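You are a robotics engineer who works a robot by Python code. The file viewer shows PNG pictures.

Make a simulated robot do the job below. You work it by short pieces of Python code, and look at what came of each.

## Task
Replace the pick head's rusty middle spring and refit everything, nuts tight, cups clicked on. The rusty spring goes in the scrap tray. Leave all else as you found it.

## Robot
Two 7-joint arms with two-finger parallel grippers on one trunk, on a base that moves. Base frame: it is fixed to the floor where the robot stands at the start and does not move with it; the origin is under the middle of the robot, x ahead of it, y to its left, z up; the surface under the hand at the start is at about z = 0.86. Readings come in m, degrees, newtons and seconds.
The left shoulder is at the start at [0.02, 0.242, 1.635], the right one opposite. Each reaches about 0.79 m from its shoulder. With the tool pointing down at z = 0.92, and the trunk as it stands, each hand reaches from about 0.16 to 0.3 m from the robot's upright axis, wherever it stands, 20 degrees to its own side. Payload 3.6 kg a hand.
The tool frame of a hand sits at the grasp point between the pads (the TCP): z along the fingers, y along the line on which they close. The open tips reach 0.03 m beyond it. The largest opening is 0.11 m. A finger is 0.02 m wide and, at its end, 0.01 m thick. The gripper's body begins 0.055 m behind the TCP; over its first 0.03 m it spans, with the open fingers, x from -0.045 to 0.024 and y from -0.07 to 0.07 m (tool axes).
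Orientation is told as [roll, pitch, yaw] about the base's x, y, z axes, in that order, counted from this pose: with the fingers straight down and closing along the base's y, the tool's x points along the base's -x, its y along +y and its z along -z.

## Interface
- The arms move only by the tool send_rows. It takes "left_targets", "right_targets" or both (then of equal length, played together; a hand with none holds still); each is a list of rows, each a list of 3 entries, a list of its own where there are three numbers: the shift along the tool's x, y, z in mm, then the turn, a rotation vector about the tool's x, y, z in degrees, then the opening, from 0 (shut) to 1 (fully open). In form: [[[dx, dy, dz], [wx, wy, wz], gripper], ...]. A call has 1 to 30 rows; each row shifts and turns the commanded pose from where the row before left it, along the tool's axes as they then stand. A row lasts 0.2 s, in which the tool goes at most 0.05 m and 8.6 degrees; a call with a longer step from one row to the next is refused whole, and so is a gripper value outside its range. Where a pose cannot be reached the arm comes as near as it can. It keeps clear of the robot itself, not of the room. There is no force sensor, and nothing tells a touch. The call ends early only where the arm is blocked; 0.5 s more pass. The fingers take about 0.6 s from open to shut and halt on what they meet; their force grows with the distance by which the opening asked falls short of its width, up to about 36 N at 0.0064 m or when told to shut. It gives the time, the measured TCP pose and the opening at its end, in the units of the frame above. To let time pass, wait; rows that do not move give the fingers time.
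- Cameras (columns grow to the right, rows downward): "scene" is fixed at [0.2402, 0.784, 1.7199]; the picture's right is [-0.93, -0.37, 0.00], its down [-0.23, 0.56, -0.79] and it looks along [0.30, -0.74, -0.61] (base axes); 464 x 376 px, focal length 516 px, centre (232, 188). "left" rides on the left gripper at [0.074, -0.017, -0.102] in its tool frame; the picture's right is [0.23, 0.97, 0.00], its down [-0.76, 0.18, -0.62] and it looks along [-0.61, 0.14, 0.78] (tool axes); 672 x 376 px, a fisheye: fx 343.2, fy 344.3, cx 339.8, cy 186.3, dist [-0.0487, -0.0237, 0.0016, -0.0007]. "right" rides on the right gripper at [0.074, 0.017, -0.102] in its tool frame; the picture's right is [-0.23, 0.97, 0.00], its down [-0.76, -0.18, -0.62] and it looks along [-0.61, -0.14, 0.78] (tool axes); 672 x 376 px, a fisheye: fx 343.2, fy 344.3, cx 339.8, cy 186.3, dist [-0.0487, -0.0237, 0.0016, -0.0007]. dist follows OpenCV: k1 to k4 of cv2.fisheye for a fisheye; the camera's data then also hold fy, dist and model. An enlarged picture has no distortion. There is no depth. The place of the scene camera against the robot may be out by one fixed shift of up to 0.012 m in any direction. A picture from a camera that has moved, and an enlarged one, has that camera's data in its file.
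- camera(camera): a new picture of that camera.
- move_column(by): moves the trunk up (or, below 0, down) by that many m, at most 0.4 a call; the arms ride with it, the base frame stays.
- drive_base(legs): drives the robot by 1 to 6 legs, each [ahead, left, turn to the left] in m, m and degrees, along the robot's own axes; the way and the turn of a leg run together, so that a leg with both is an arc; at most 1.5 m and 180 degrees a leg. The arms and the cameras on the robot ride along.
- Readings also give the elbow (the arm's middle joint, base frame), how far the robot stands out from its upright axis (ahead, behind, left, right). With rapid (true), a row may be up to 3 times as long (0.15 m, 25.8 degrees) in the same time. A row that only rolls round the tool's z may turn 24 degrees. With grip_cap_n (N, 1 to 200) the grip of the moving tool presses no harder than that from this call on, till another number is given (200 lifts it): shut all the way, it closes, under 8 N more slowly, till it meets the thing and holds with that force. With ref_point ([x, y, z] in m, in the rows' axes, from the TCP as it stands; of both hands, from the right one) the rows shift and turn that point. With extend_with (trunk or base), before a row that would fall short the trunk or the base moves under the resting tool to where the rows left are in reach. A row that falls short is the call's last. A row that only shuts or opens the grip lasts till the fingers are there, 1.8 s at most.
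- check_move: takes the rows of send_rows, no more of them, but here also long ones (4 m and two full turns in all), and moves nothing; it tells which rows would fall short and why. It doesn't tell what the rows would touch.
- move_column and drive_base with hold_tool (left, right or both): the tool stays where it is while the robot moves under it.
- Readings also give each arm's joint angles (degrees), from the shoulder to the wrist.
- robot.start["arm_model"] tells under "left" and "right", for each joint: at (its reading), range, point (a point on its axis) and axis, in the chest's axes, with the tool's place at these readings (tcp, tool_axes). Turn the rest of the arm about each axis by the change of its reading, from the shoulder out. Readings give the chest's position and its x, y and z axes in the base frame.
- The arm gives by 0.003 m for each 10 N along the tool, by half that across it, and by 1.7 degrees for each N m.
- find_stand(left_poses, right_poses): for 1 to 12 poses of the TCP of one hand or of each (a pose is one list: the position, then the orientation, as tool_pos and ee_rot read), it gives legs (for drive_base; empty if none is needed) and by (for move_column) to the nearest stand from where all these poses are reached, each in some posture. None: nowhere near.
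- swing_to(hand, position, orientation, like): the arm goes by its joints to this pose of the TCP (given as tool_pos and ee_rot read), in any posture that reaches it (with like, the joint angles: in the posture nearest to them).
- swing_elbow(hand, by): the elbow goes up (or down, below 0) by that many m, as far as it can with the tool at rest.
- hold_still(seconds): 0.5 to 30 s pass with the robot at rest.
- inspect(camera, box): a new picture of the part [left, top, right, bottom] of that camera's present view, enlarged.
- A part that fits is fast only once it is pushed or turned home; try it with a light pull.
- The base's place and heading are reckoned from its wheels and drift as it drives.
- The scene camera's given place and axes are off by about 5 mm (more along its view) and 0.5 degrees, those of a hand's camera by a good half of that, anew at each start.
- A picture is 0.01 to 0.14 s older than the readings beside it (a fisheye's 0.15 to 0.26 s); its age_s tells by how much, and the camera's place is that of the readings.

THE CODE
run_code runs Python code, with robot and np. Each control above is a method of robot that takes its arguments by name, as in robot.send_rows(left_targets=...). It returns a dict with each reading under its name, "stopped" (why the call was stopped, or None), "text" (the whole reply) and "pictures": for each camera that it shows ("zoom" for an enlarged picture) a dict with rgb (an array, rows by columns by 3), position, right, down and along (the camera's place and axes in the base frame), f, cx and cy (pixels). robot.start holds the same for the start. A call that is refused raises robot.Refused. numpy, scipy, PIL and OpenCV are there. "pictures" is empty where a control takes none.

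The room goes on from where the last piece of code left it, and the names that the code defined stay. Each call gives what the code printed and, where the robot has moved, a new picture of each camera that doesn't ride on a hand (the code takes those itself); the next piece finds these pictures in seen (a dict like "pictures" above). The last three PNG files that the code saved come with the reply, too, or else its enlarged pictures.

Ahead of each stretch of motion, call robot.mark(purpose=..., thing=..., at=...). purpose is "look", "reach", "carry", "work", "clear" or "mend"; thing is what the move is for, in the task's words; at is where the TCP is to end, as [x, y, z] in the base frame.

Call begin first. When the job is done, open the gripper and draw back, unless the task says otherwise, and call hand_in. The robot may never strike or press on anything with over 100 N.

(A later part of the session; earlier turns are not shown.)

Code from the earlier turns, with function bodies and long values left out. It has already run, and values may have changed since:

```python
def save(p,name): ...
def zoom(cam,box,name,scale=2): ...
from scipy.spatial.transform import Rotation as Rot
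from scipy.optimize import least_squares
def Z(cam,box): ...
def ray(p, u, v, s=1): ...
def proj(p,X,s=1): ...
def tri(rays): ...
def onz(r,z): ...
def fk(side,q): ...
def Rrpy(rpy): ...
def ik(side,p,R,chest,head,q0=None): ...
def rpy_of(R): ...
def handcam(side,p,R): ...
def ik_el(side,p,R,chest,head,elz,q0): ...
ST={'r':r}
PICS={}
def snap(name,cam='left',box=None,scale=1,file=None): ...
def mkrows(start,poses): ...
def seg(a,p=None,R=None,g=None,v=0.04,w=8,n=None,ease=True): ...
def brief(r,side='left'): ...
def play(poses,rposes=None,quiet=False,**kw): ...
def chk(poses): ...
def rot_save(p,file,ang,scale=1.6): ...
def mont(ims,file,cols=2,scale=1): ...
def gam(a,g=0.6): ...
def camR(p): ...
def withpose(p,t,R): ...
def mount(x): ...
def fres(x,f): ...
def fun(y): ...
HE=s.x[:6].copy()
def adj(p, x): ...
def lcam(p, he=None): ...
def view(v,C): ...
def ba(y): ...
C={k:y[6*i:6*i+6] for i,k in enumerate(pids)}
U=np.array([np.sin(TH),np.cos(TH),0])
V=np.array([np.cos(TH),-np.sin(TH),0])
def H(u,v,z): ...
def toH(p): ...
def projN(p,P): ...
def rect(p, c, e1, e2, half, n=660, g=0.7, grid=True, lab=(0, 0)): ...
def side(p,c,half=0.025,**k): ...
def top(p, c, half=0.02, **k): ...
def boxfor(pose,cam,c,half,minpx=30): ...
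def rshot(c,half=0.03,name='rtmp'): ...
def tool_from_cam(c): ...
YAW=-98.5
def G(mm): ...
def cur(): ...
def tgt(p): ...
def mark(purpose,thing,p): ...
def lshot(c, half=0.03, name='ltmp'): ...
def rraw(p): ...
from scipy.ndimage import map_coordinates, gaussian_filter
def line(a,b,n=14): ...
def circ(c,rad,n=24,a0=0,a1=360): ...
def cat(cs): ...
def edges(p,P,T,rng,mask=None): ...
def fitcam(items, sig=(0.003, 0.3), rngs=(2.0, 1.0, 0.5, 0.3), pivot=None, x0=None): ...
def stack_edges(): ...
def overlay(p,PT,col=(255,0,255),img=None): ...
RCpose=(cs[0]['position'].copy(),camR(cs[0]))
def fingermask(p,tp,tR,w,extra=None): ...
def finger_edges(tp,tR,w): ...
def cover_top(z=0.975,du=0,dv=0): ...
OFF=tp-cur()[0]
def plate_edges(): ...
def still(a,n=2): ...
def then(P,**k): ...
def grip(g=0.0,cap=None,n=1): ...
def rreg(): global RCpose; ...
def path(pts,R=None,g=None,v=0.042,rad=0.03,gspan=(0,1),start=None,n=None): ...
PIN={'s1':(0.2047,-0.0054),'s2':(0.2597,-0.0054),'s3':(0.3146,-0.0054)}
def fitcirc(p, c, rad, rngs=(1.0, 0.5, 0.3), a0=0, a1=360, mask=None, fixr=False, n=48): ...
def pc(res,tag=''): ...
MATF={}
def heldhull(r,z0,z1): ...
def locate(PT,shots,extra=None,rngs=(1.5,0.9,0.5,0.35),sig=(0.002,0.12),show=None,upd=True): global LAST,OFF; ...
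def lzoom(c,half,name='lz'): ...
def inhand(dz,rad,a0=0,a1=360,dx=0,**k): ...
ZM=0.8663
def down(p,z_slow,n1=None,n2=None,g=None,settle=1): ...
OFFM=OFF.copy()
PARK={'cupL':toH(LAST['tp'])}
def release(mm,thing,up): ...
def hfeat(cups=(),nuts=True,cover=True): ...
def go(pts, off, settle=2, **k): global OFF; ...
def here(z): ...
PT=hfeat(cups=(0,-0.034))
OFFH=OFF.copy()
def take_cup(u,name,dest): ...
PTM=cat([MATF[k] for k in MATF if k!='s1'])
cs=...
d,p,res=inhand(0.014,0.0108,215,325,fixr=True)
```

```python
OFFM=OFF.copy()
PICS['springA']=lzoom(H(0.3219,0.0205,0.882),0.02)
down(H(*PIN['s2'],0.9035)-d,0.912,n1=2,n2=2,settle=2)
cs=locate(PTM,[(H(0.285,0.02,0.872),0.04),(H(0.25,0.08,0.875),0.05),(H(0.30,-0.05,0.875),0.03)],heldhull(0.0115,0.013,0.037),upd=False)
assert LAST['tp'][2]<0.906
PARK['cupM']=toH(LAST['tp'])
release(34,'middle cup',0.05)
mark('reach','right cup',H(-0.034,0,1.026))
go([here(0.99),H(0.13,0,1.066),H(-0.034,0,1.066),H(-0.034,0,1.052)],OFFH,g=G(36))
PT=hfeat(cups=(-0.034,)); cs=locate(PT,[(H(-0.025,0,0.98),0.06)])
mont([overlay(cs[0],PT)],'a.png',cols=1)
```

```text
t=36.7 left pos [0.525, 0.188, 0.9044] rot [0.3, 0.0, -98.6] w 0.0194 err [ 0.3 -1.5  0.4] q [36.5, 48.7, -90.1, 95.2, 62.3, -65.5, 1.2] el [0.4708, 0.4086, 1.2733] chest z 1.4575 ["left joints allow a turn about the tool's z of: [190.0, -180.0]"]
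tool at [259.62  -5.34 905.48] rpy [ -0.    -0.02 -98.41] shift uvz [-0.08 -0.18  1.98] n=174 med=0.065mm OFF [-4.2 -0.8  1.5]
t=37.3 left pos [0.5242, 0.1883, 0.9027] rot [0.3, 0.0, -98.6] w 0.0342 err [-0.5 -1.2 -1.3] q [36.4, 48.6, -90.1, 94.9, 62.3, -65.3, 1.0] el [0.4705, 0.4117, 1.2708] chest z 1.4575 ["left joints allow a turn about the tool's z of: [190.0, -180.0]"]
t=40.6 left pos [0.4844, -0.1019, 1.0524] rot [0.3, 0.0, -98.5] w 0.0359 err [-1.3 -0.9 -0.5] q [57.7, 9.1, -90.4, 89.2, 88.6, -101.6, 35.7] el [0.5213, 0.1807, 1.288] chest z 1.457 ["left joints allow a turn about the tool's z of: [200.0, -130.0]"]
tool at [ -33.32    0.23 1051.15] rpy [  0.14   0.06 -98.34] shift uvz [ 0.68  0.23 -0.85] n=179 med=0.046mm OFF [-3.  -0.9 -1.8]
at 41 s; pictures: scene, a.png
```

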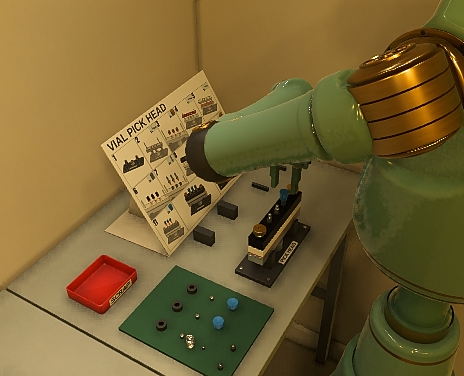

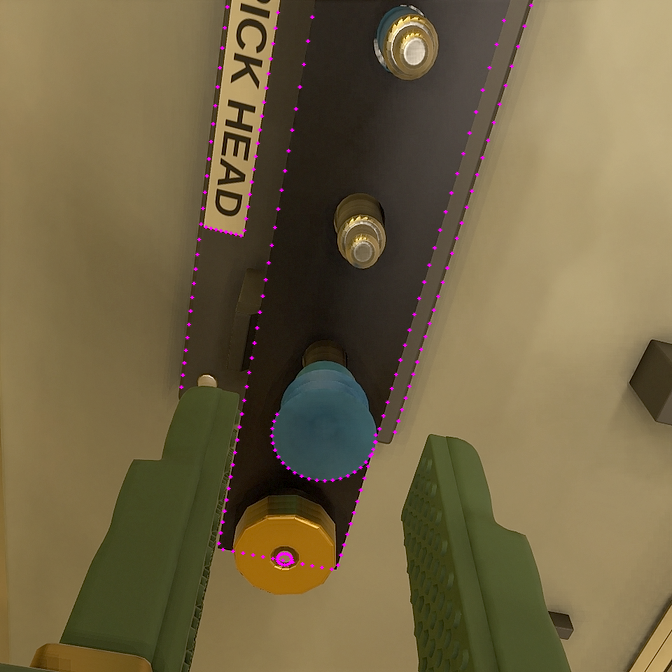

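```python
OFFHR=OFF.copy()
PIN['c3']=(0.177,-0.0054)
take_cup(-0.034,'right cup',PIN['c3'])
PTM=cat([MATF[k] for k in MATF if k not in('s1','s2')]+[line(H(0.165,-0.0797,0.8665),H(0.26,-0.0797,0.8665),10)])
cs=locate(PTM,[(H(0.205,0.03,0.872),0.045),(H(0.22,0.08,0.875),0.05)],heldhull(0.0115,0.013,0.037))
d,p,res=inhand(0.014,0.0108,215,325,fixr=True)
q=lzoom(H(0.2047,-0.0054,0.885),0.02)
res2=fitcirc(q,H(0.2047,-0.0054,0.8905),0.0108,a0=160,a1=380); pc(res2,'cupL rim')
mont([overlay(cs[0],PTM),overlay(q,circ(res2[0],res2[1],40)),overlay(p,circ(res[0],res[1],40))],'a.png',cols=3,scale=0.7)
```

```text
t=42.4 left pos [0.4838, -0.1024, 1.0274] rot [0.3, 0.0, -98.5] w 0.0197 err [-1.5 -0.8 -0.4] q [55.1, 8.1, -90.9, 85.3, 84.9, -98.3, 32.4] el [0.5129, 0.1829, 1.2748] chest z 1.4569 ["left joints allow a turn about the tool's z of: [200.0, -140.0]"]
t=46.4 left pos [0.5115, 0.1061, 0.9251] rot [0.0, -0.1, -98.4] w 0.0196 err [-0.8 -1.6 -0.4] q [40.1, 38.6, -90.4, 95.8, 65.7, -76.6, 11.9] el [0.4853, 0.3586, 1.2547] chest z 1.4582 ["left joints allow a turn about the tool's z of: [200.0, -170.0]"]
tool at [177.15  -5.34 925.16] rpy [  0.    -0.01 -98.46] shift uvz [0.15 0.06 0.16] n=151 med=0.096mm OFF [-4.  -0.6 -0.4]
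in hand: du,dv -0.05 -0.2 r 10.8 med 0.012 48
cupL rim [204.47  -6.17 890.5 ] r 10.9 med 0.015 48
at 46 s; pictures: scene, a.png
```

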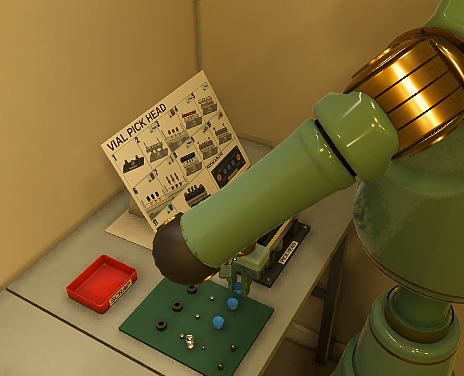

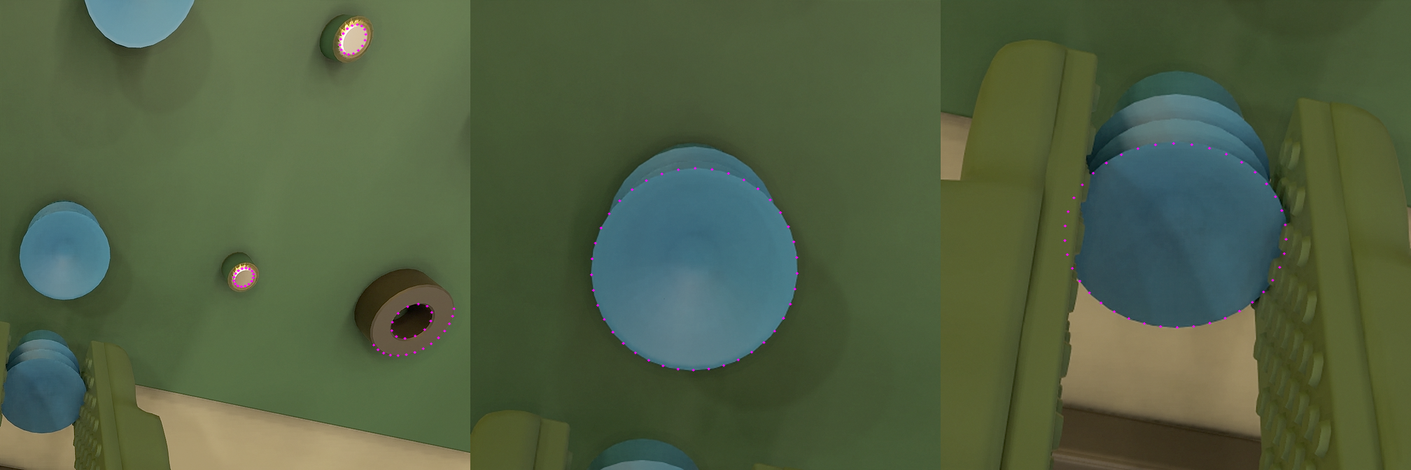

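```python
down(H(*PIN['c3'],0.9035),0.910,n1=2,n2=2,settle=2)
cs=locate(PTM,[(H(0.205,0.03,0.872),0.045),(H(0.22,0.08,0.875),0.05)],heldhull(0.0115,0.013,0.037),upd=False)
d,p,res=inhand(0.014,0.0108,215,325,fixr=True)
SCpose=(view('S2',C)['position'],camR(view('S2',C)))
def sshot(c,half=0.03,name='stmp'):
    p=withpose(snap(name,'scene',box=boxfor(SCpose,'scene',c,half*1.15,20)),*SCpose); PICS[name]=p; return p
b=rshot(H(0.19,-0.0054,0.88),0.03); s_=sshot(H(0.19,-0.0054,0.88),0.04)
mont([gam(p['rgb'],0.7),side(s_,H(0.177,-0.0054,0.88),0.03)],'a.png')
```

```text
t=47.7 left pos [0.5106, 0.1073, 0.9032] rot [0.0, 0.0, -98.4] w 0.0196 err [-1.6 -0.3 -0.7] q [38.5, 36.7, -90.6, 91.2, 63.9, -73.3, 9.5] el [0.4805, 0.3515, 1.2476] chest z 1.4582 ["left joints allow a turn about the tool's z of: [200.0, -210.0]"]
tool at [176.89  -5.59 904.53] rpy [  0.05  -0.05 -98.41] shift uvz [-0.11 -0.19  1.03] n=200 med=0.175mm OFF [-4.2 -0.7  0.7]
in hand: du,dv -0.06 -0.19 r 10.8 med 0.012 48
at 48 s; pictures: scene, a.png
```

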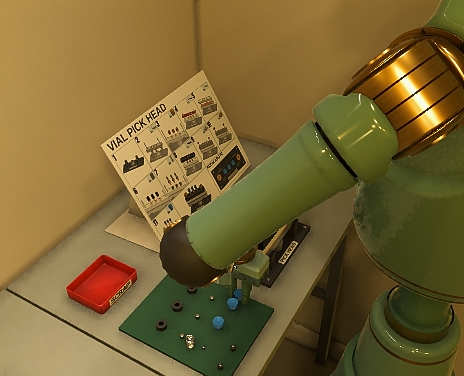

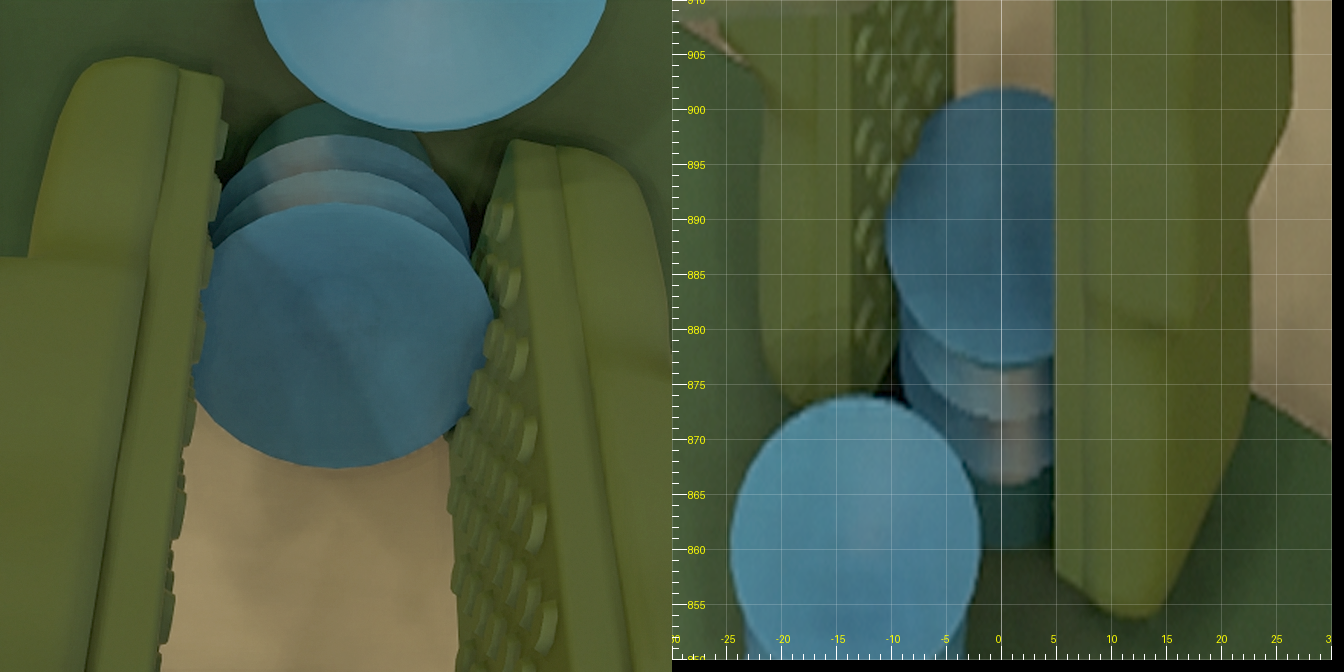

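```python
PARK['cupR']=toH(LAST['tp'])
play([[cur()[0]-[0,0,0.0008],cur()[1],cur()[2]]],quiet=True)
release(34,'right cup',0.05)
CY=[YAW]
def RZ(y): return Rrpy([0,0,y])
def goy(pts,off,yaw,g=None,settle=2,rspan=(0,1),gspan=(0,1),wmax=16,rad=0.03,v=0.042,dry=False):
    global OFF
    W=[pts[0]-OFF]+[p-off for p in pts[1:]] if len(pts)>1 else [pts[0]-off]
    y0=CY[0]; n=len(path(W,rad=rad,v=v))
    while True:
        P=path(W,g=g,gspan=gspan,rad=rad,n=n); t=np.clip((np.arange(n+1)/n-rspan[0])/(rspan[1]-rspan[0]),0,1); t=0.5*t+0.5*(3*t*t-2*t**3); ys=y0+(yaw-y0)*t
        if np.abs(np.diff(ys)).max()<=wmax: break
        n+=1
    for k in range(n): P[k][1]=RZ(ys[k+1])
    if dry: print(n); return chk(P[:30])
    OFF=off.copy(); CY[0]=yaw
    kw=dict(rapid=True) if np.abs(np.diff(ys)).max()>8.4 else {}
    return play(P+still(P[-1],settle),**kw)
pts=[here(1.0),H(0.12,0,1.045),H(0.082,0,1.045),H(0.082,0,1.034)]
goy(pts,OFFH,-290.5,g=G(40),rspan=(0.25,0.97),gspan=(0.3,0.8),dry=True)
```

```text
t=48.6 left pos [0.5115, 0.1065, 0.9019] rot [0.0, 0.0, -98.4] w 0.0343 err [-0.7 -1.1 -1.2] q [38.4, 36.5, -90.6, 90.8, 63.8, -73.2, 9.4] el [0.4805, 0.3522, 1.2465] chest z 1.4582 ["left joints allow a turn about the tool's z of: [200.0, -210.0]"]
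21
every row is in reach
at 49 s; pictures: scene
```

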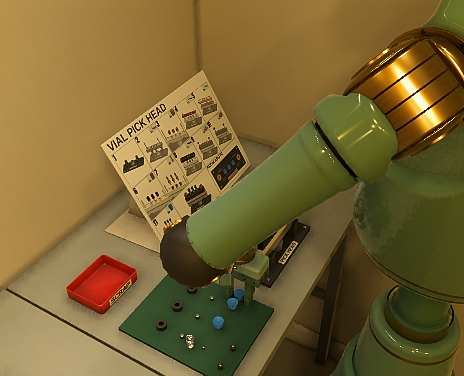

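```python
mark('reach','left nut',H(0.082,0,1.0145))
goy(pts,OFFH,-290.5,g=G(40),rspan=(0.25,0.97),gspan=(0.3,0.8))
PT=hfeat(); cs=locate(PT,[(H(0.06,0,0.975),0.06)],rngs=(2.5,1.5,0.9,0.5,0.35),sig=(0.003,0.2))
q=lzoom(H(0.082,0,0.99),0.02); rreg(); b=rshot(H(0.082,0,1.0),0.035)
mont([overlay(cs[0],PT),top(q,H(0.082,0,0.994),0.02),overlay(b,finger_edges(LAST['tp'],LAST['tR'],0.04))],'a.png',cols=3,scale=0.8)
```

```text
t=53.3 left pos [0.5024, 0.0115, 1.0344] rot [0.1, -0.1, 69.2] w 0.0398 err [-0.4 -2.3 -0.5] q [62.7, 28.3, -101.8, 105.4, 84.3, -88.4, -159.8] el [0.5489, 0.2824, 1.3191] chest z 1.4582 ["left joints allow a turn about the tool's z of: [10.0, -330.0]"]
tool at [  83.7     0.34 1032.05] rpy [-0.01  0.07 69.5 ] shift uvz [ 1.7   0.34 -1.95] n=123 med=0.071mm OFF [-2.7  0.1 -2.9]
right cam shift [-0.04  0.06 -0.14] n=90 med=0.055mm
at 53 s; pictures: scene, a.png
```

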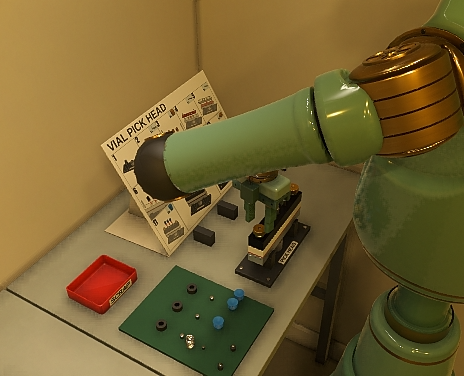

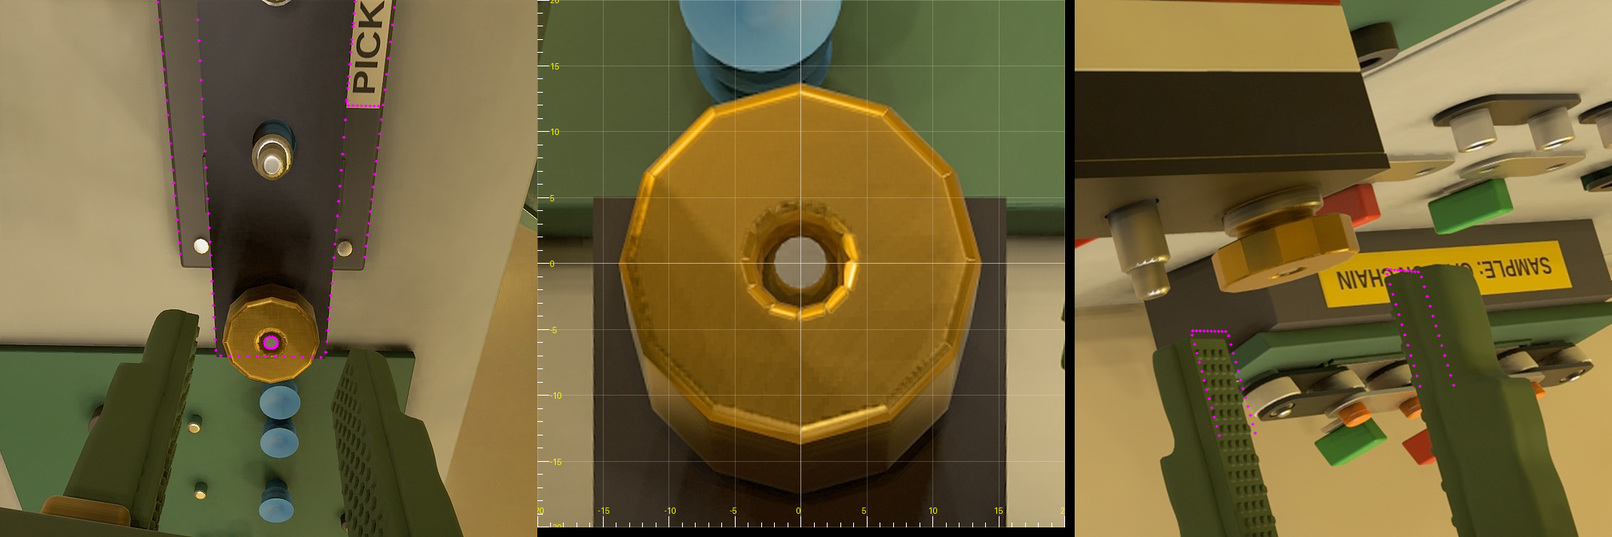

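```python
def pad_edges(tp,tR,w,campos,zlo=0.008):
    d=tR.T@(campos-tp); cs=[]; sx=np.sign(d[0]); sy=np.sign(d[1])
    # far finger shows its pad to the camera
    y=-sy*(w/2+0.0006)
    cs+=[line([-0.009,y,0.03],[0.009,y,0.03],16),line([-sx*0.0098,y,0.029],[-sx*0.0098,y,zlo],12)]
    y=sy*(w/2+0.0006)
    cs+=[line([sx*0.0098,y,0.029],[sx*0.0098,y,zlo],12),line([sx*0.0099,y,0.03],[sx*0.0099,y+sy*0.003,0.03],4)]
    return cat(cs)
def locate2(PT,shots,extra=None,rngs=(2.0,1.2,0.7,0.45,0.35),sig=(0.003,0.12),upd=True,useR=True,keepR=None):
    global OFF,LAST
    tp0=cur()[0]+OFF; R0_=cur()[1]; wd=ST['r']['left_gripper_width']; t,Rm=mount(HE); items=[]
    def pose(x): return tp0+x[:3],Rot.from_rotvec(x[3:]).as_matrix()@R0_
    def lc(p,x): tp,tR=pose(x); return withpose(p,tp+tR@t,tR@Rm)
    for k,(c,h) in enumerate(shots):
        p=lshot(c,h,f'loc{k}'); p['sm']=gaussian_filter(np.sqrt(p['rgb'].astype(np.float32)/255),(1,1,0))
        items.append((lambda x,p=p:(lc(p,x),PT[0],PT[1]),fingermask(p,tp0,R0_,wd,extra)))
    if useR:
        b=rshot(tp0+[0,0,-0.022],0.034,'locR'); b['sm']=gaussian_filter(np.sqrt(b['rgb'].astype(np.float32)/255),(1,1,0))
        Pp,Tp=pad_edges(tp0,R0_,wd,b['position'])
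        if keepR is not None: Pp,Tp=Pp[keepR],Tp[keepR]
        def fr(x): tp,tR=pose(x); return b,tp+Pp@tR.T,Tp@tR.T
        items.append((fr,None))
    x=np.zeros(6)
    for rg in rngs:
        E=[]
        for fn,m in items:
            c,P,T=fn(x); sc=c['f']/np.mean((P-c['position'])@c['along'])/1000
            q,nr,ok=edges(c,P,T,max(2.0,rg*sc),m); E.append((fn,ok,q,nr,sc,2.0 if m is None else 1.0))
        def parts(x):
            out=[]
            for fn,ok,q,nr,sc,wt in E:
                c,P,T=fn(x); out.append(((projN(c,P)-q)*nr).sum(1)[ok]/sc)
            return out
        def f(x): return np.concatenate([a/(0.25*rg) for a in parts(x)]+[x[:3]/sig[0]*3,x[3:]/np.radians(sig[1])*3])
        wts=np.concatenate([np.full(e[1].sum(),e[5]**2) for e in E])
        def rho(z):
            n=len(z)-6; out=np.vstack([np.log1p(z),1/(1+z),-1/(1+z)**2]); out[:,:n]*=wts; out[:,n:]=np.vstack([z[n:],np.ones(6),np.zeros(6)]); return out
        x=least_squares(f,x,loss=rho,x_scale=1e-3).x
    tp,tR=pose(x); d=x[:3]
    print('tool at',(toH(tp)*1000).round(2),'rpy',rpy_of(tR).round(2),'shift uvz',(np.array([d@U,d@V,d[2]])*1000).round(2),[(len(a),round(float(np.median(np.abs(a))),3)) for a in parts(x) if len(a)],'OFF',((tp-cur()[0])*1000).round(1))
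    if upd: OFF=tp-cur()[0]
    LAST=dict(tp=tp,tR=tR,pose=(tp+tR@t,tR@Rm))
    return [overlay(fn(x)[0],fn(x)[1:]) for fn,m in items]
OFF=OFFH.copy()
ims=locate2(PT,[(H(0.06,0,0.975),0.06),(H(0.082,0,0.99),0.02)])
mont(ims,'a.png',cols=3,scale=0.8)
```

```text
tool at [  82.21    0.49 1034.17] rpy [-0.02 -0.07 69.49] shift uvz [0.21 0.49 0.17] [(127, 0.238), (41, 0.121), (44, 0.033)] OFF [-2.8 -1.4 -0.8]
at 53 s; pictures: a.png
```

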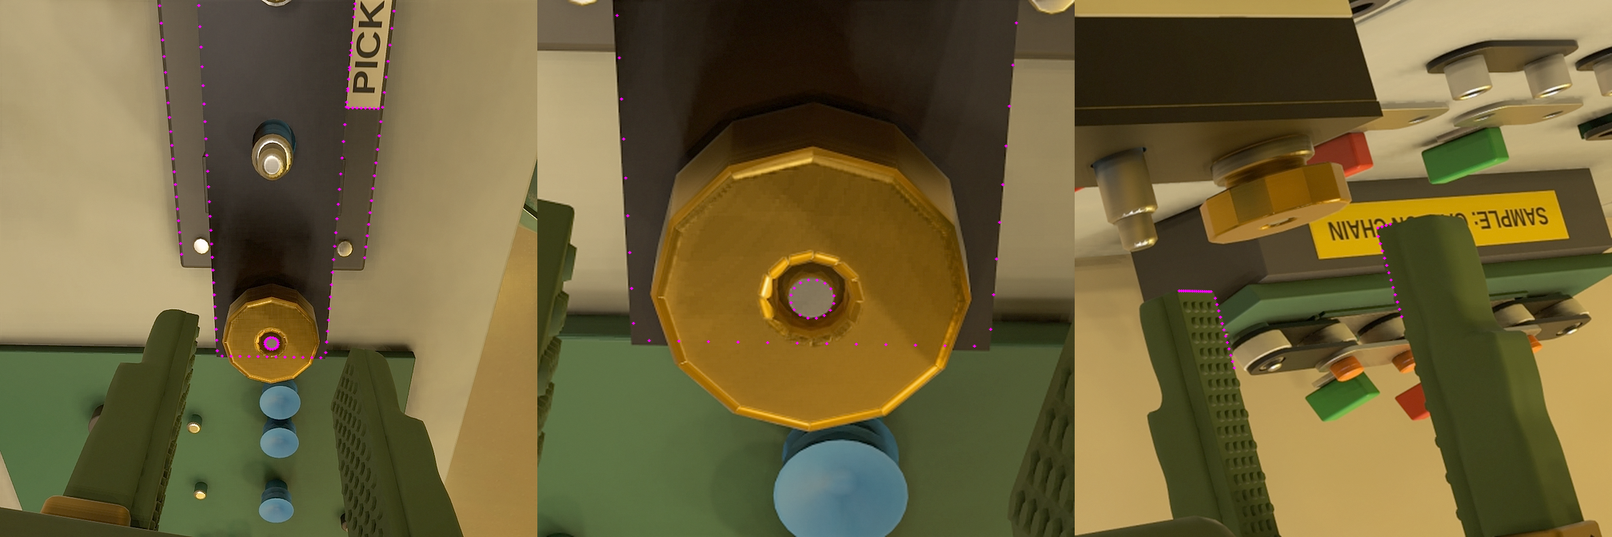

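```python
def cover_top(z=0.975,du=0,dv=0):
    L_,W_=0.098,0.0181
    return cat([line(H(-L_+du,s*W_+dv,z),H(L_+du,s*W_+dv,z),50) for s in(-1,1)]+[line(H(s*L_+du,-W_+dv,z),H(s*L_+du,W_+dv,z),12) for s in (-1,1)])
ims=locate2(hfeat(),[(H(0.06,0,0.975),0.06),(H(0.082,0,0.99),0.02)])
OFFN=OFF.copy()
CY[0]=-293.5
play(seg(cur(),tgt(H(0.082,0,1.0148)),RZ(CY[0]),v=0.012),quiet=True)
r=grip(0.0,cap=36)
def turn(deg,dz,step=15,settle=2,g=None):
    n=int(np.ceil(abs(deg)/step)); p0,_,g0=cur(); y0=CY[0]; g=g0 if g is None else g
    P=[[p0+[0,0,dz*i/n],RZ(y0+deg*i/n),g] for i in range(1,n+1)]; CY[0]=y0+deg
    kw=dict(rapid=True) if abs(deg)/n>8.5 and dz!=0 else {}
    return play(P+still(P[-1],settle),**kw)
nb0=rshot(H(0.082,0,0.985),0.022,'nb0')
mark('work','left nut (unscrew)',H(0.082,0,1.0153))
turn(90,0.0005,step=8.4)
nb1=rshot(H(0.082,0,0.985),0.022,'nb1')
ims=locate2(hfeat(),[(H(0.082,0,0.975),0.05),(H(0.082,0,0.99),0.02)],upd=False,useR=False,sig=(0.001,0.1))
mont([side(nb0,H(0.082,0,0.985),0.022),side(nb1,H(0.082,0,0.985),0.022),ims[0],ims[1]],'a.png',cols=2)
```

```text
tool at [  82.16    0.42 1034.19] rpy [-0.   -0.08 69.47] shift uvz [-0.05 -0.07  0.02] [(128, 0.191), (41, 0.102), (43, 0.032)] OFF [-2.8 -1.5 -0.7]
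t=54.9 left pos [0.5013, 0.0114, 1.0139] rot [0.0, -0.1, 66.5] w 0.026 err [-1.1 -2.3 -1.6] q [60.6, 27.4, -102.2, 102.4, 81.9, -86.2, -164.5] el [0.5431, 0.2787, 1.309] chest z 1.4582 ["left joints allow a turn about the tool's z of: [10.0, -340.0]"]
t=57.6 left pos [0.5008, 0.0114, 1.0142] rot [0.1, -0.1, 156.8] w 0.026 err [-1.6 -2.3 -1.8] q [56.8, 28.2, -97.4, 102.6, 81.3, -89.7, -75.0] el [0.5364, 0.2874, 1.2959] chest z 1.4582 ["left joints allow a turn about the tool's z of: [100.0, -250.0]"]
tool at [  81.9     0.41 1016.  ] rpy [ -0.01  -0.05 156.59] shift uvz [-0.1   0.41  0.7 ] [(77, 0.074), (33, 0.107)] OFF [-2.5 -1.6 -0. ]
at 58 s; pictures: scene, a.png
```

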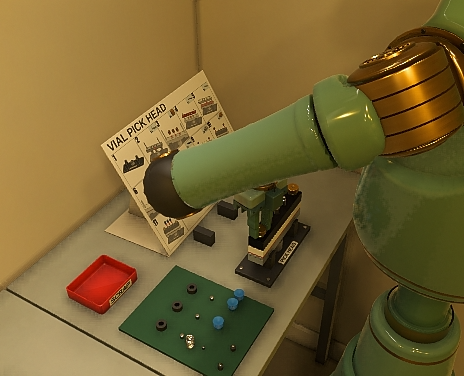

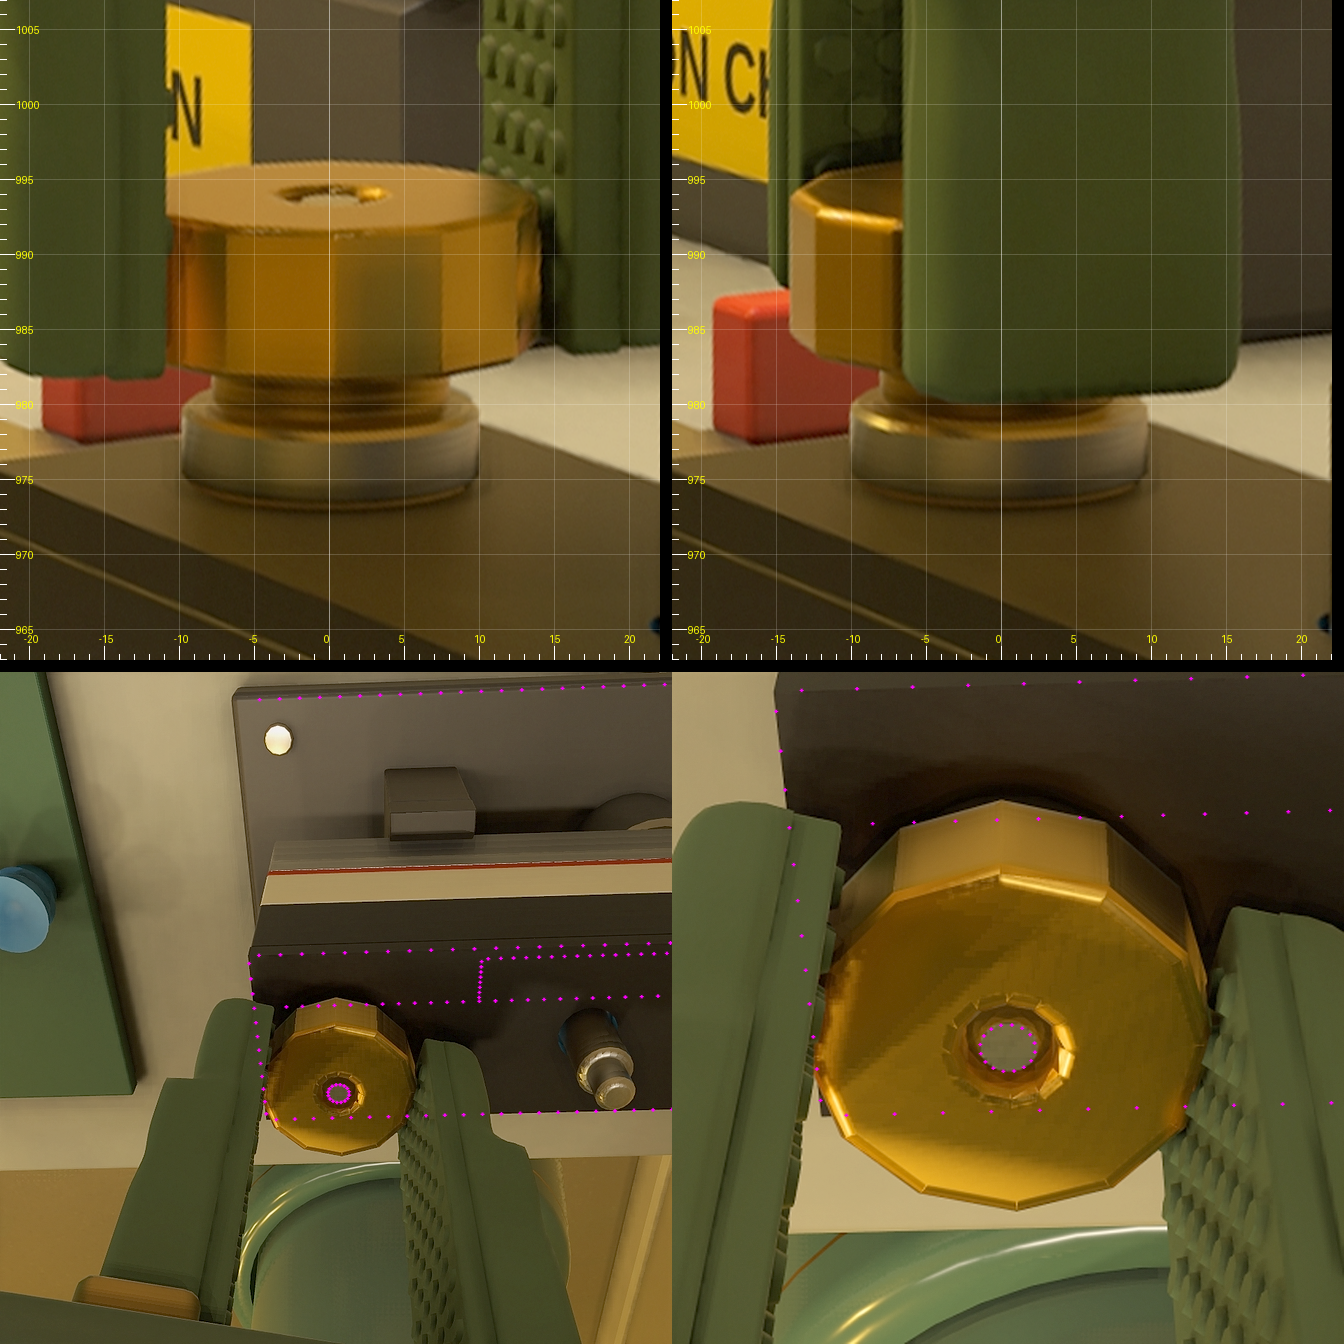

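```python
turn(240,0.0007,step=15)
rreg(); nb2=rshot(H(0.082,0,0.985),0.022,'nb2')
mont([side(nb0,H(0.082,0,0.99),0.016),side(nb2,H(0.082,0,0.99),0.016)],'a.png',cols=2)
```

```text
t=61.3 left pos [0.5, 0.0134, 1.015] rot [0.0, -0.2, 36.6] w 0.026 err [-2.4 -0.3 -1.7] q [44.4, 28.1, -81.9, 102.7, 79.2, -102.3, 162.9] el [0.5011, 0.2995, 1.2523] chest z 1.4582 ["left joints allow a turn about the tool's z of: [340.0, -10.0]"]
right cam shift [ 0.29 -0.29 -0.24] n=90 med=0.063mm
at 61 s; pictures: scene, a.png
```

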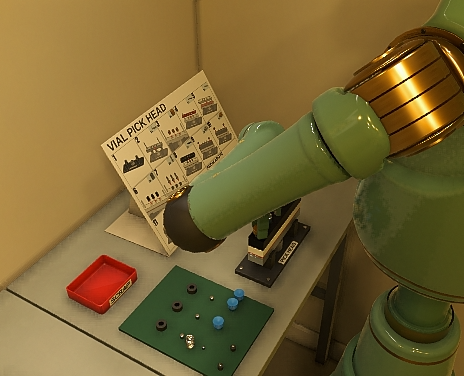

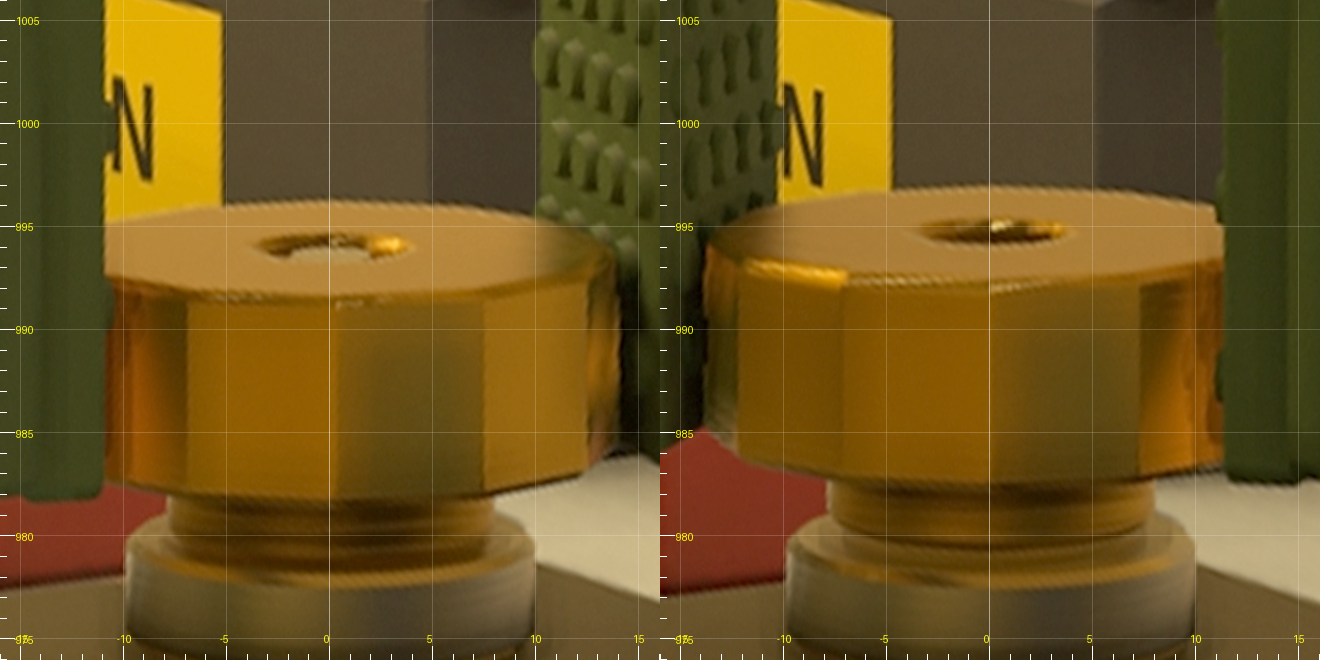

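```python
def viewang(c): d=np.array(c)-RCpose[0]; return np.degrees(np.arctan2(d@U,d@V))
def fitz(p,c,rad,far=True,span=22,rng=2.5,n=20):
    a=viewang(c)+(0 if far else 180); z=0
    for rg in (rng,0.6,0.3):
        P,T=circ(np.array(c)+[0,0,z],rad,n,a-span,a+span); sc=p['f']/np.mean((P-p['position'])@p['along'])/1000
        q,nr,ok=edges(p,P,T,max(2,rg*sc)); J=((projN(p,P+[0,0,1e-3])-projN(p,P))*nr).sum(1)/1e-3
        z+=np.median((((q-projN(p,P))*nr).sum(1)/J)[ok])
    return c[2]+z
ZN0=fitz(nb0,H(0.082,0,0.994),0.0128); print(ZN0,fitz(nb2,H(0.082,0,0.995),0.0128)-ZN0)
def nut_rise(u,guess,z0,name='nb'):
    rreg(); p=rshot(H(u,0,0.987+guess),0.02,name); return fitz(p,H(u,0,0.9945+guess),0.0128)-z0,p
def stroke(u,rise,sign=1,deg=330,pre=0.002):
    # open, wind back, grip, turn
    play([[cur()[0],cur()[1],G(36)]],quiet=True)
    p=tgt(H(u,0,1.0148+rise)); y0=CY[0]; n=int(np.ceil(deg/23.6))
    P=[[p,RZ(y0-sign*8),G(36)]]+[[p,RZ(y0-sign*(8+(deg-8)*i/n)),G(36)] for i in range(1,n+1)]; CY[0]=y0-sign*deg
    play(P,quiet=True)
    r=play([[p,cur()[1],0.0]],quiet=True,grip_cap_n=200); assert 0.024<r['left_gripper_width']<0.029
    p=p+[0,0,pre]; y0=CY[0]
    P=[[p,RZ(y0+sign*6),0.0]]+[[p,RZ(y0+sign*(6+(deg-6)*i/n)),0.0] for i in range(1,n+1)]; CY[0]=y0+sign*deg
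    return play(P+still(P[-1],1))
TURNED={'L':330}
ims=[]
for k in range(2):
    stroke(0.082,TURNED['L']/360e3); TURNED['L']+=330
    z,p=nut_rise(0.082,TURNED['L']/360e3,ZN0); print('turned',TURNED['L'],'rise',z*1000,'expected',TURNED['L']/360); ims.append(side(p,H(0.082,0,0.99),0.016))
    if z-TURNED['L']/360e3>0.0005: break
mont(ims,'a.png')
```

```text
0.9941067227174931 0.0007346993352898012
t=69.5 left pos [0.5016, 0.0136, 1.0162] rot [0.0, -0.1, 36.7] w 0.0261 err [-0.8 -0.1 -2.3] q [45.3, 28.2, -82.9, 102.8, 79.3, -101.4, 163.0] el [0.5063, 0.2953, 1.2529] chest z 1.4579 ["left joints allow a turn about the tool's z of: [340.0, -10.0]"]
right cam shift [ 0.09  0.   -0.1 ] n=90 med=0.078mm
turned 660 rise 1.7230083074500913 expected 1.8333333333333333
t=77.9 left pos [0.502, 0.013, 1.0162] rot [0.1, -0.1, 36.3] w 0.0261 err [-0.4 -0.7 -3.2] q [46.1, 28.3, -83.8, 102.9, 79.6, -100.9, 163.1] el [0.5066, 0.2968, 1.2564] chest z 1.4578 ["left joints allow a turn about the tool's z of: [340.0, -10.0]"]
right cam shift [-0.21 -0.14 -0.3 ] n=90 med=0.077mm
turned 990 rise 2.6796915545098665 expected 2.75
at 78 s; pictures: scene, a.png
```

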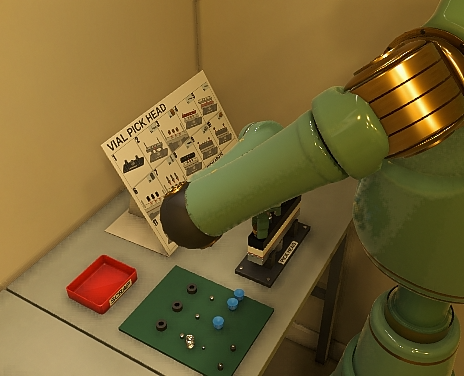

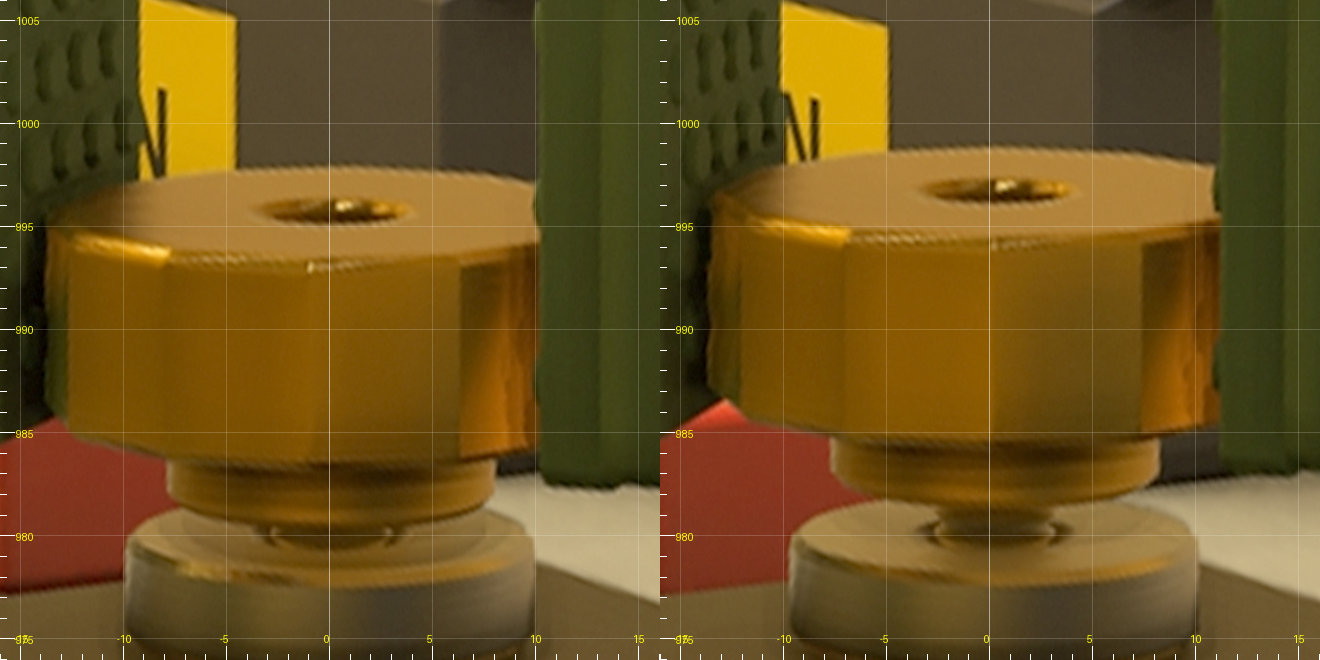

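```python
ims=[]
for k in range(4):
    stroke(0.082,TURNED['L']/360e3); TURNED['L']+=330
    z,p=nut_rise(0.082,TURNED['L']/360e3,ZN0); print('turned',TURNED['L'],'rise',z*1000,'expected',TURNED['L']/360); ims.append(side(p,H(0.082,0,0.992),0.018))
    if abs(z-TURNED['L']/360e3)>0.0004: break
mont(ims[-2:],'a.png')
```

```text
t=86.2 left pos [0.502, 0.0117, 1.018] rot [0.0, 0.1, 36.4] w 0.026 err [-0.4 -2.  -2.3] q [46.7, 28.5, -84.5, 103.0, 79.8, -100.3, 163.2] el [0.5089, 0.2981, 1.2613] chest z 1.4586 ["left joints allow a turn about the tool's z of: [340.0, -10.0]"]
right cam shift [ 0.26 -0.09  0.27] n=90 med=0.071mm
turned 1320 rise 3.535518049173847 expected 3.6666666666666665
t=95.0 left pos [0.5002, 0.0125, 1.0201] rot [0.0, 0.1, 36.4] w 0.0263 err [-2.2 -1.2 -1.1] q [47.8, 28.7, -85.7, 103.3, 80.3, -99.4, 163.4] el [0.5115, 0.2968, 1.2631] chest z 1.4586 ["left joints allow a turn about the tool's z of: [340.0, -10.0]"]
right cam shift [-0.01  0.1  -0.02] n=90 med=0.077mm
turned 1650 rise 4.748573408904444 expected 4.583333333333333
t=103.2 left pos [0.5006, 0.0125, 1.0194] rot [-0.1, 0.2, 36.4] w 0.0262 err [-1.8 -1.2 -2.7] q [47.8, 28.8, -85.6, 103.5, 80.3, -99.4, 163.5] el [0.5115, 0.301, 1.2672] chest z 1.4586 ["left joints allow a turn about the tool's z of: [340.0, -10.0]"]
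right cam shift [-0.01  0.48  0.09] n=90 med=0.076mm
turned 1980 rise 6.073019268746815 expected 5.5
at 103 s; pictures: scene, a.png
```

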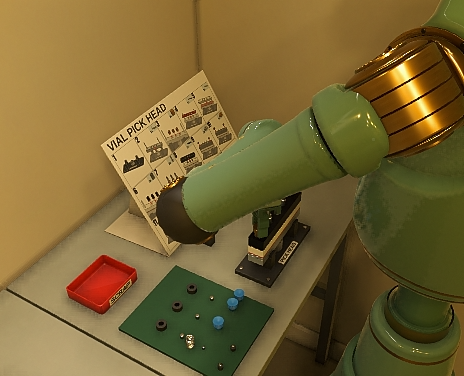

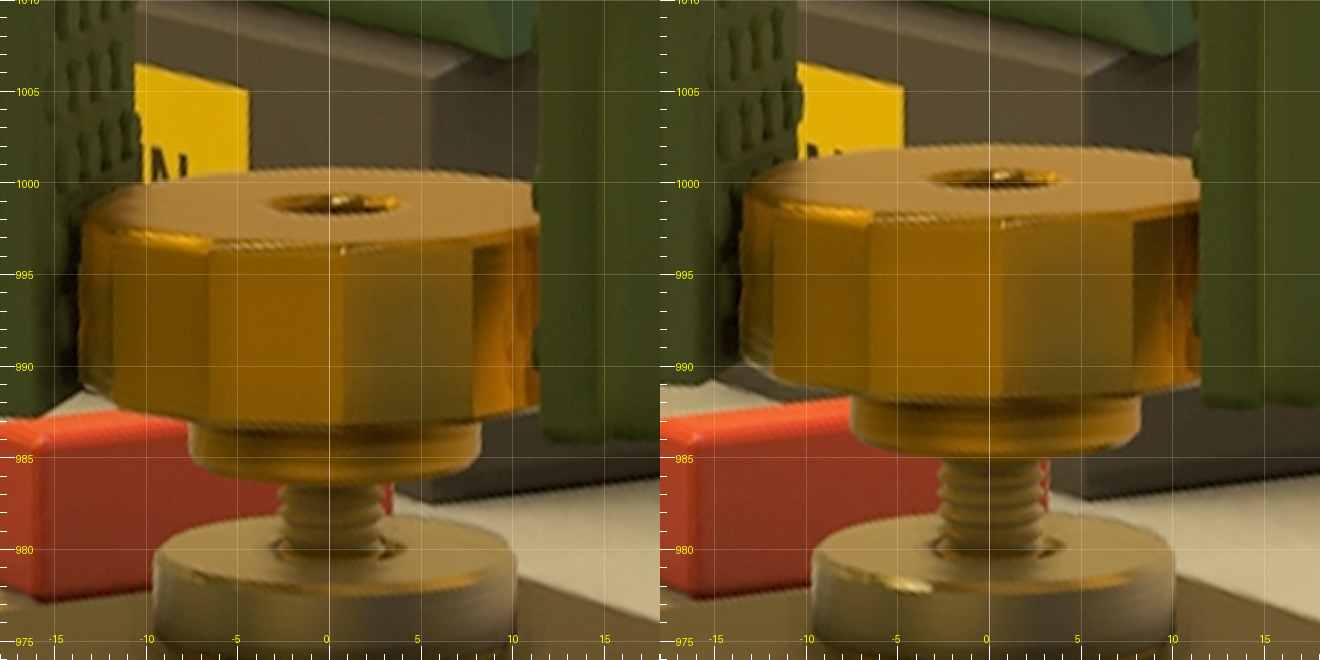

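```python
P=seg(cur(),cur()[0]+[0,0,0.004],n=2,ease=False); play(P+still(P[-1],1))
z,p=nut_rise(0.082,0.0095,ZN0); print(z*1000)
mont([side(p,H(0.082,0,0.995),0.018)],'a.png',cols=1)
```

```text
t=104.0 left pos [0.5021, 0.0121, 1.0256] rot [-0.1, 0.0, 36.3] w 0.0262 err [-0.3 -1.6 -0.5] q [48.3, 28.8, -85.6, 104.0, 81.1, -100.2, 164.1] el [0.5124, 0.2991, 1.2673] chest z 1.4586 ["left joints allow a turn about the tool's z of: [340.0, -10.0]"]
right cam shift [ 0.07 -0.12 -0.09] n=90 med=0.055mm
9.183300413666773
at 104 s; pictures: scene, a.png
```

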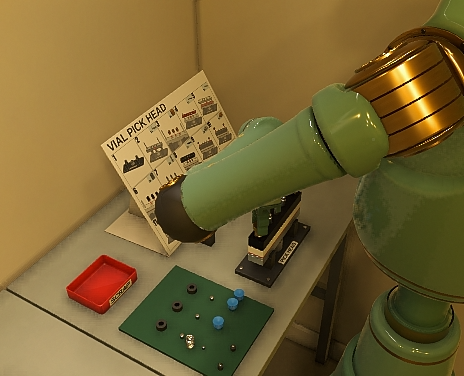

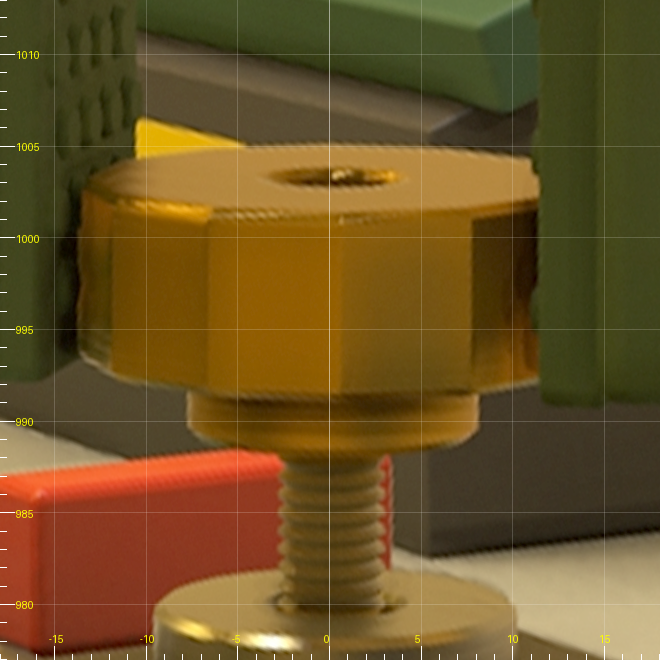

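```python
zn=ZN0+z-0.0001
ims=locate2(hfeat(),[(H(0.07,0,0.975),0.05)],heldhull(0.0142,0.018,0.036),upd=False)
DN=LAST['tp'][2]-zn; print('nut top below TCP',DN)
mark('carry','left nut to the mat',H(0.194,-0.0554,0.9025))
play(seg(cur(),cur()[0]+[0,0,0.012],n=2,ease=False),quiet=True)
PIN['nL']=(0.194,-0.0554); PIN['nR']=(0.241,-0.0554)
goy([here(1.06),H(0.15,-0.04,1.06),H(*PIN['nL'],1.0),H(*PIN['nL'],0.92)],OFFM,-98.5,rspan=(0.05,0.75))
PTM=cat([MATF[k] for k in MATF if k not in('s1','s2')]+[circ(H(u,-0.0058,0.8905),0.0108,20,170,370) for u in ()])
cs=locate(PTM,[(H(0.225,0.045,0.872),0.04),(H(0.22,0.09,0.875),0.04)],heldhull(0.0142,0.018,0.036))
p=lzoom(LAST['tp']-[0,0,DN],0.022)
mont([overlay(cs[0],PTM),ims[1],top(p,LAST['tp']-[0,0,DN],0.02)],'a.png',cols=3,scale=0.75)
```

```text
tool at [  81.13   -0.55 1023.39] rpy [-0.02 -0.1  36.47] shift uvz [-0.87 -0.55 -1.99] [(43, 0.074), (43, 0.092)] OFF [-3.5 -2.2 -2.7]
nut top below TCP 0.020201474992970203
t=108.2 left pos [0.4644, 0.1313, 0.9187] rot [-0.1, 0.1, -98.6] w 0.0262 err [-0.9 -0.6 -1.8] q [40.1, 42.0, -98.5, 102.9, 59.2, -73.7, 20.0] el [0.48, 0.3767, 1.2634] chest z 1.4586 ["left joints allow a turn about the tool's z of: [210.0, -210.0]"]
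tool at [194.71 -56.3  919.7 ] rpy [  0.03   0.07 -98.51] shift uvz [ 0.71 -0.9  -0.3 ] n=161 med=0.093mm OFF [-4.8  0.1 -0.8]
at 108 s; pictures: scene, a.png
```

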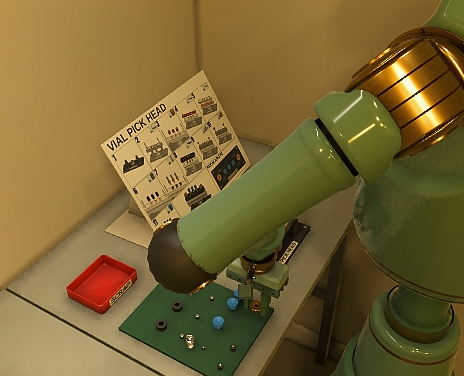

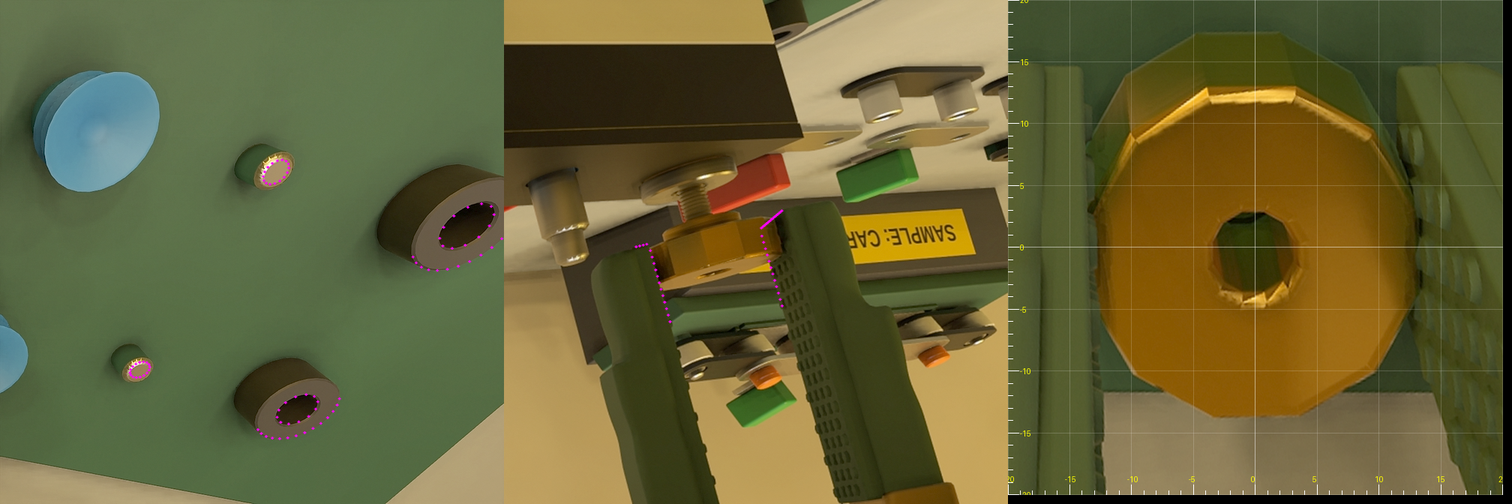

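```python
OFFMN=OFF.copy()
down(H(*PIN['nL'],0.902),0.908,n1=2,n2=2,settle=2)
cs=locate(PTM,[(H(0.225,0.045,0.872),0.04),(H(0.22,0.09,0.875),0.04)],heldhull(0.0142,0.018,0.036),upd=False)
PARK['nL']=toH(LAST['tp']); 
release(38,'left nut',0.05)
q=PICS['h1z']; c=view('h1z',C)
mont([top(c,H(-0.082,0,0.994),0.02),top(adj(PICS['R1'],C['R']),H(-0.082,0,0.994),0.02)],'a.png')
pts=[here(1.0),H(0.12,-0.02,1.045),H(-0.082,0,1.045),H(-0.082,0,1.034)]
goy(pts,OFFHR,-290.5,g=G(40),rspan=(0.25,0.97),gspan=(0.3,0.8),dry=True)
```

```text
t=109.5 left pos [0.4648, 0.1294, 0.9012] rot [-0.1, 0.0, -98.6] w 0.0262 err [-1.3 -1.7 -1.6] q [38.9, 40.2, -98.5, 98.8, 58.0, -71.1, 18.2] el [0.4791, 0.3694, 1.2537] chest z 1.4586 ["left joints allow a turn about the tool's z of: [210.0, -210.0]"]
tool at [193.47 -55.76 902.7 ] rpy [  0.05   0.06 -98.51] shift uvz [-0.53 -0.36  0.7 ] n=165 med=0.099mm OFF [-5.3 -0.4 -0.1]
t=110.1 left pos [0.465, 0.1294, 0.9009] rot [-0.2, 0.0, -98.6] w 0.038 err [-1.1 -1.7 -1.9] q [38.8, 40.2, -98.5, 98.7, 58.0, -71.0, 18.1] el [0.4791, 0.3694, 1.2537] chest z 1.4586 ["left joints allow a turn about the tool's z of: [210.0, -210.0]"]
21
every row is in reach
at 110 s; pictures: scene, a.png
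```

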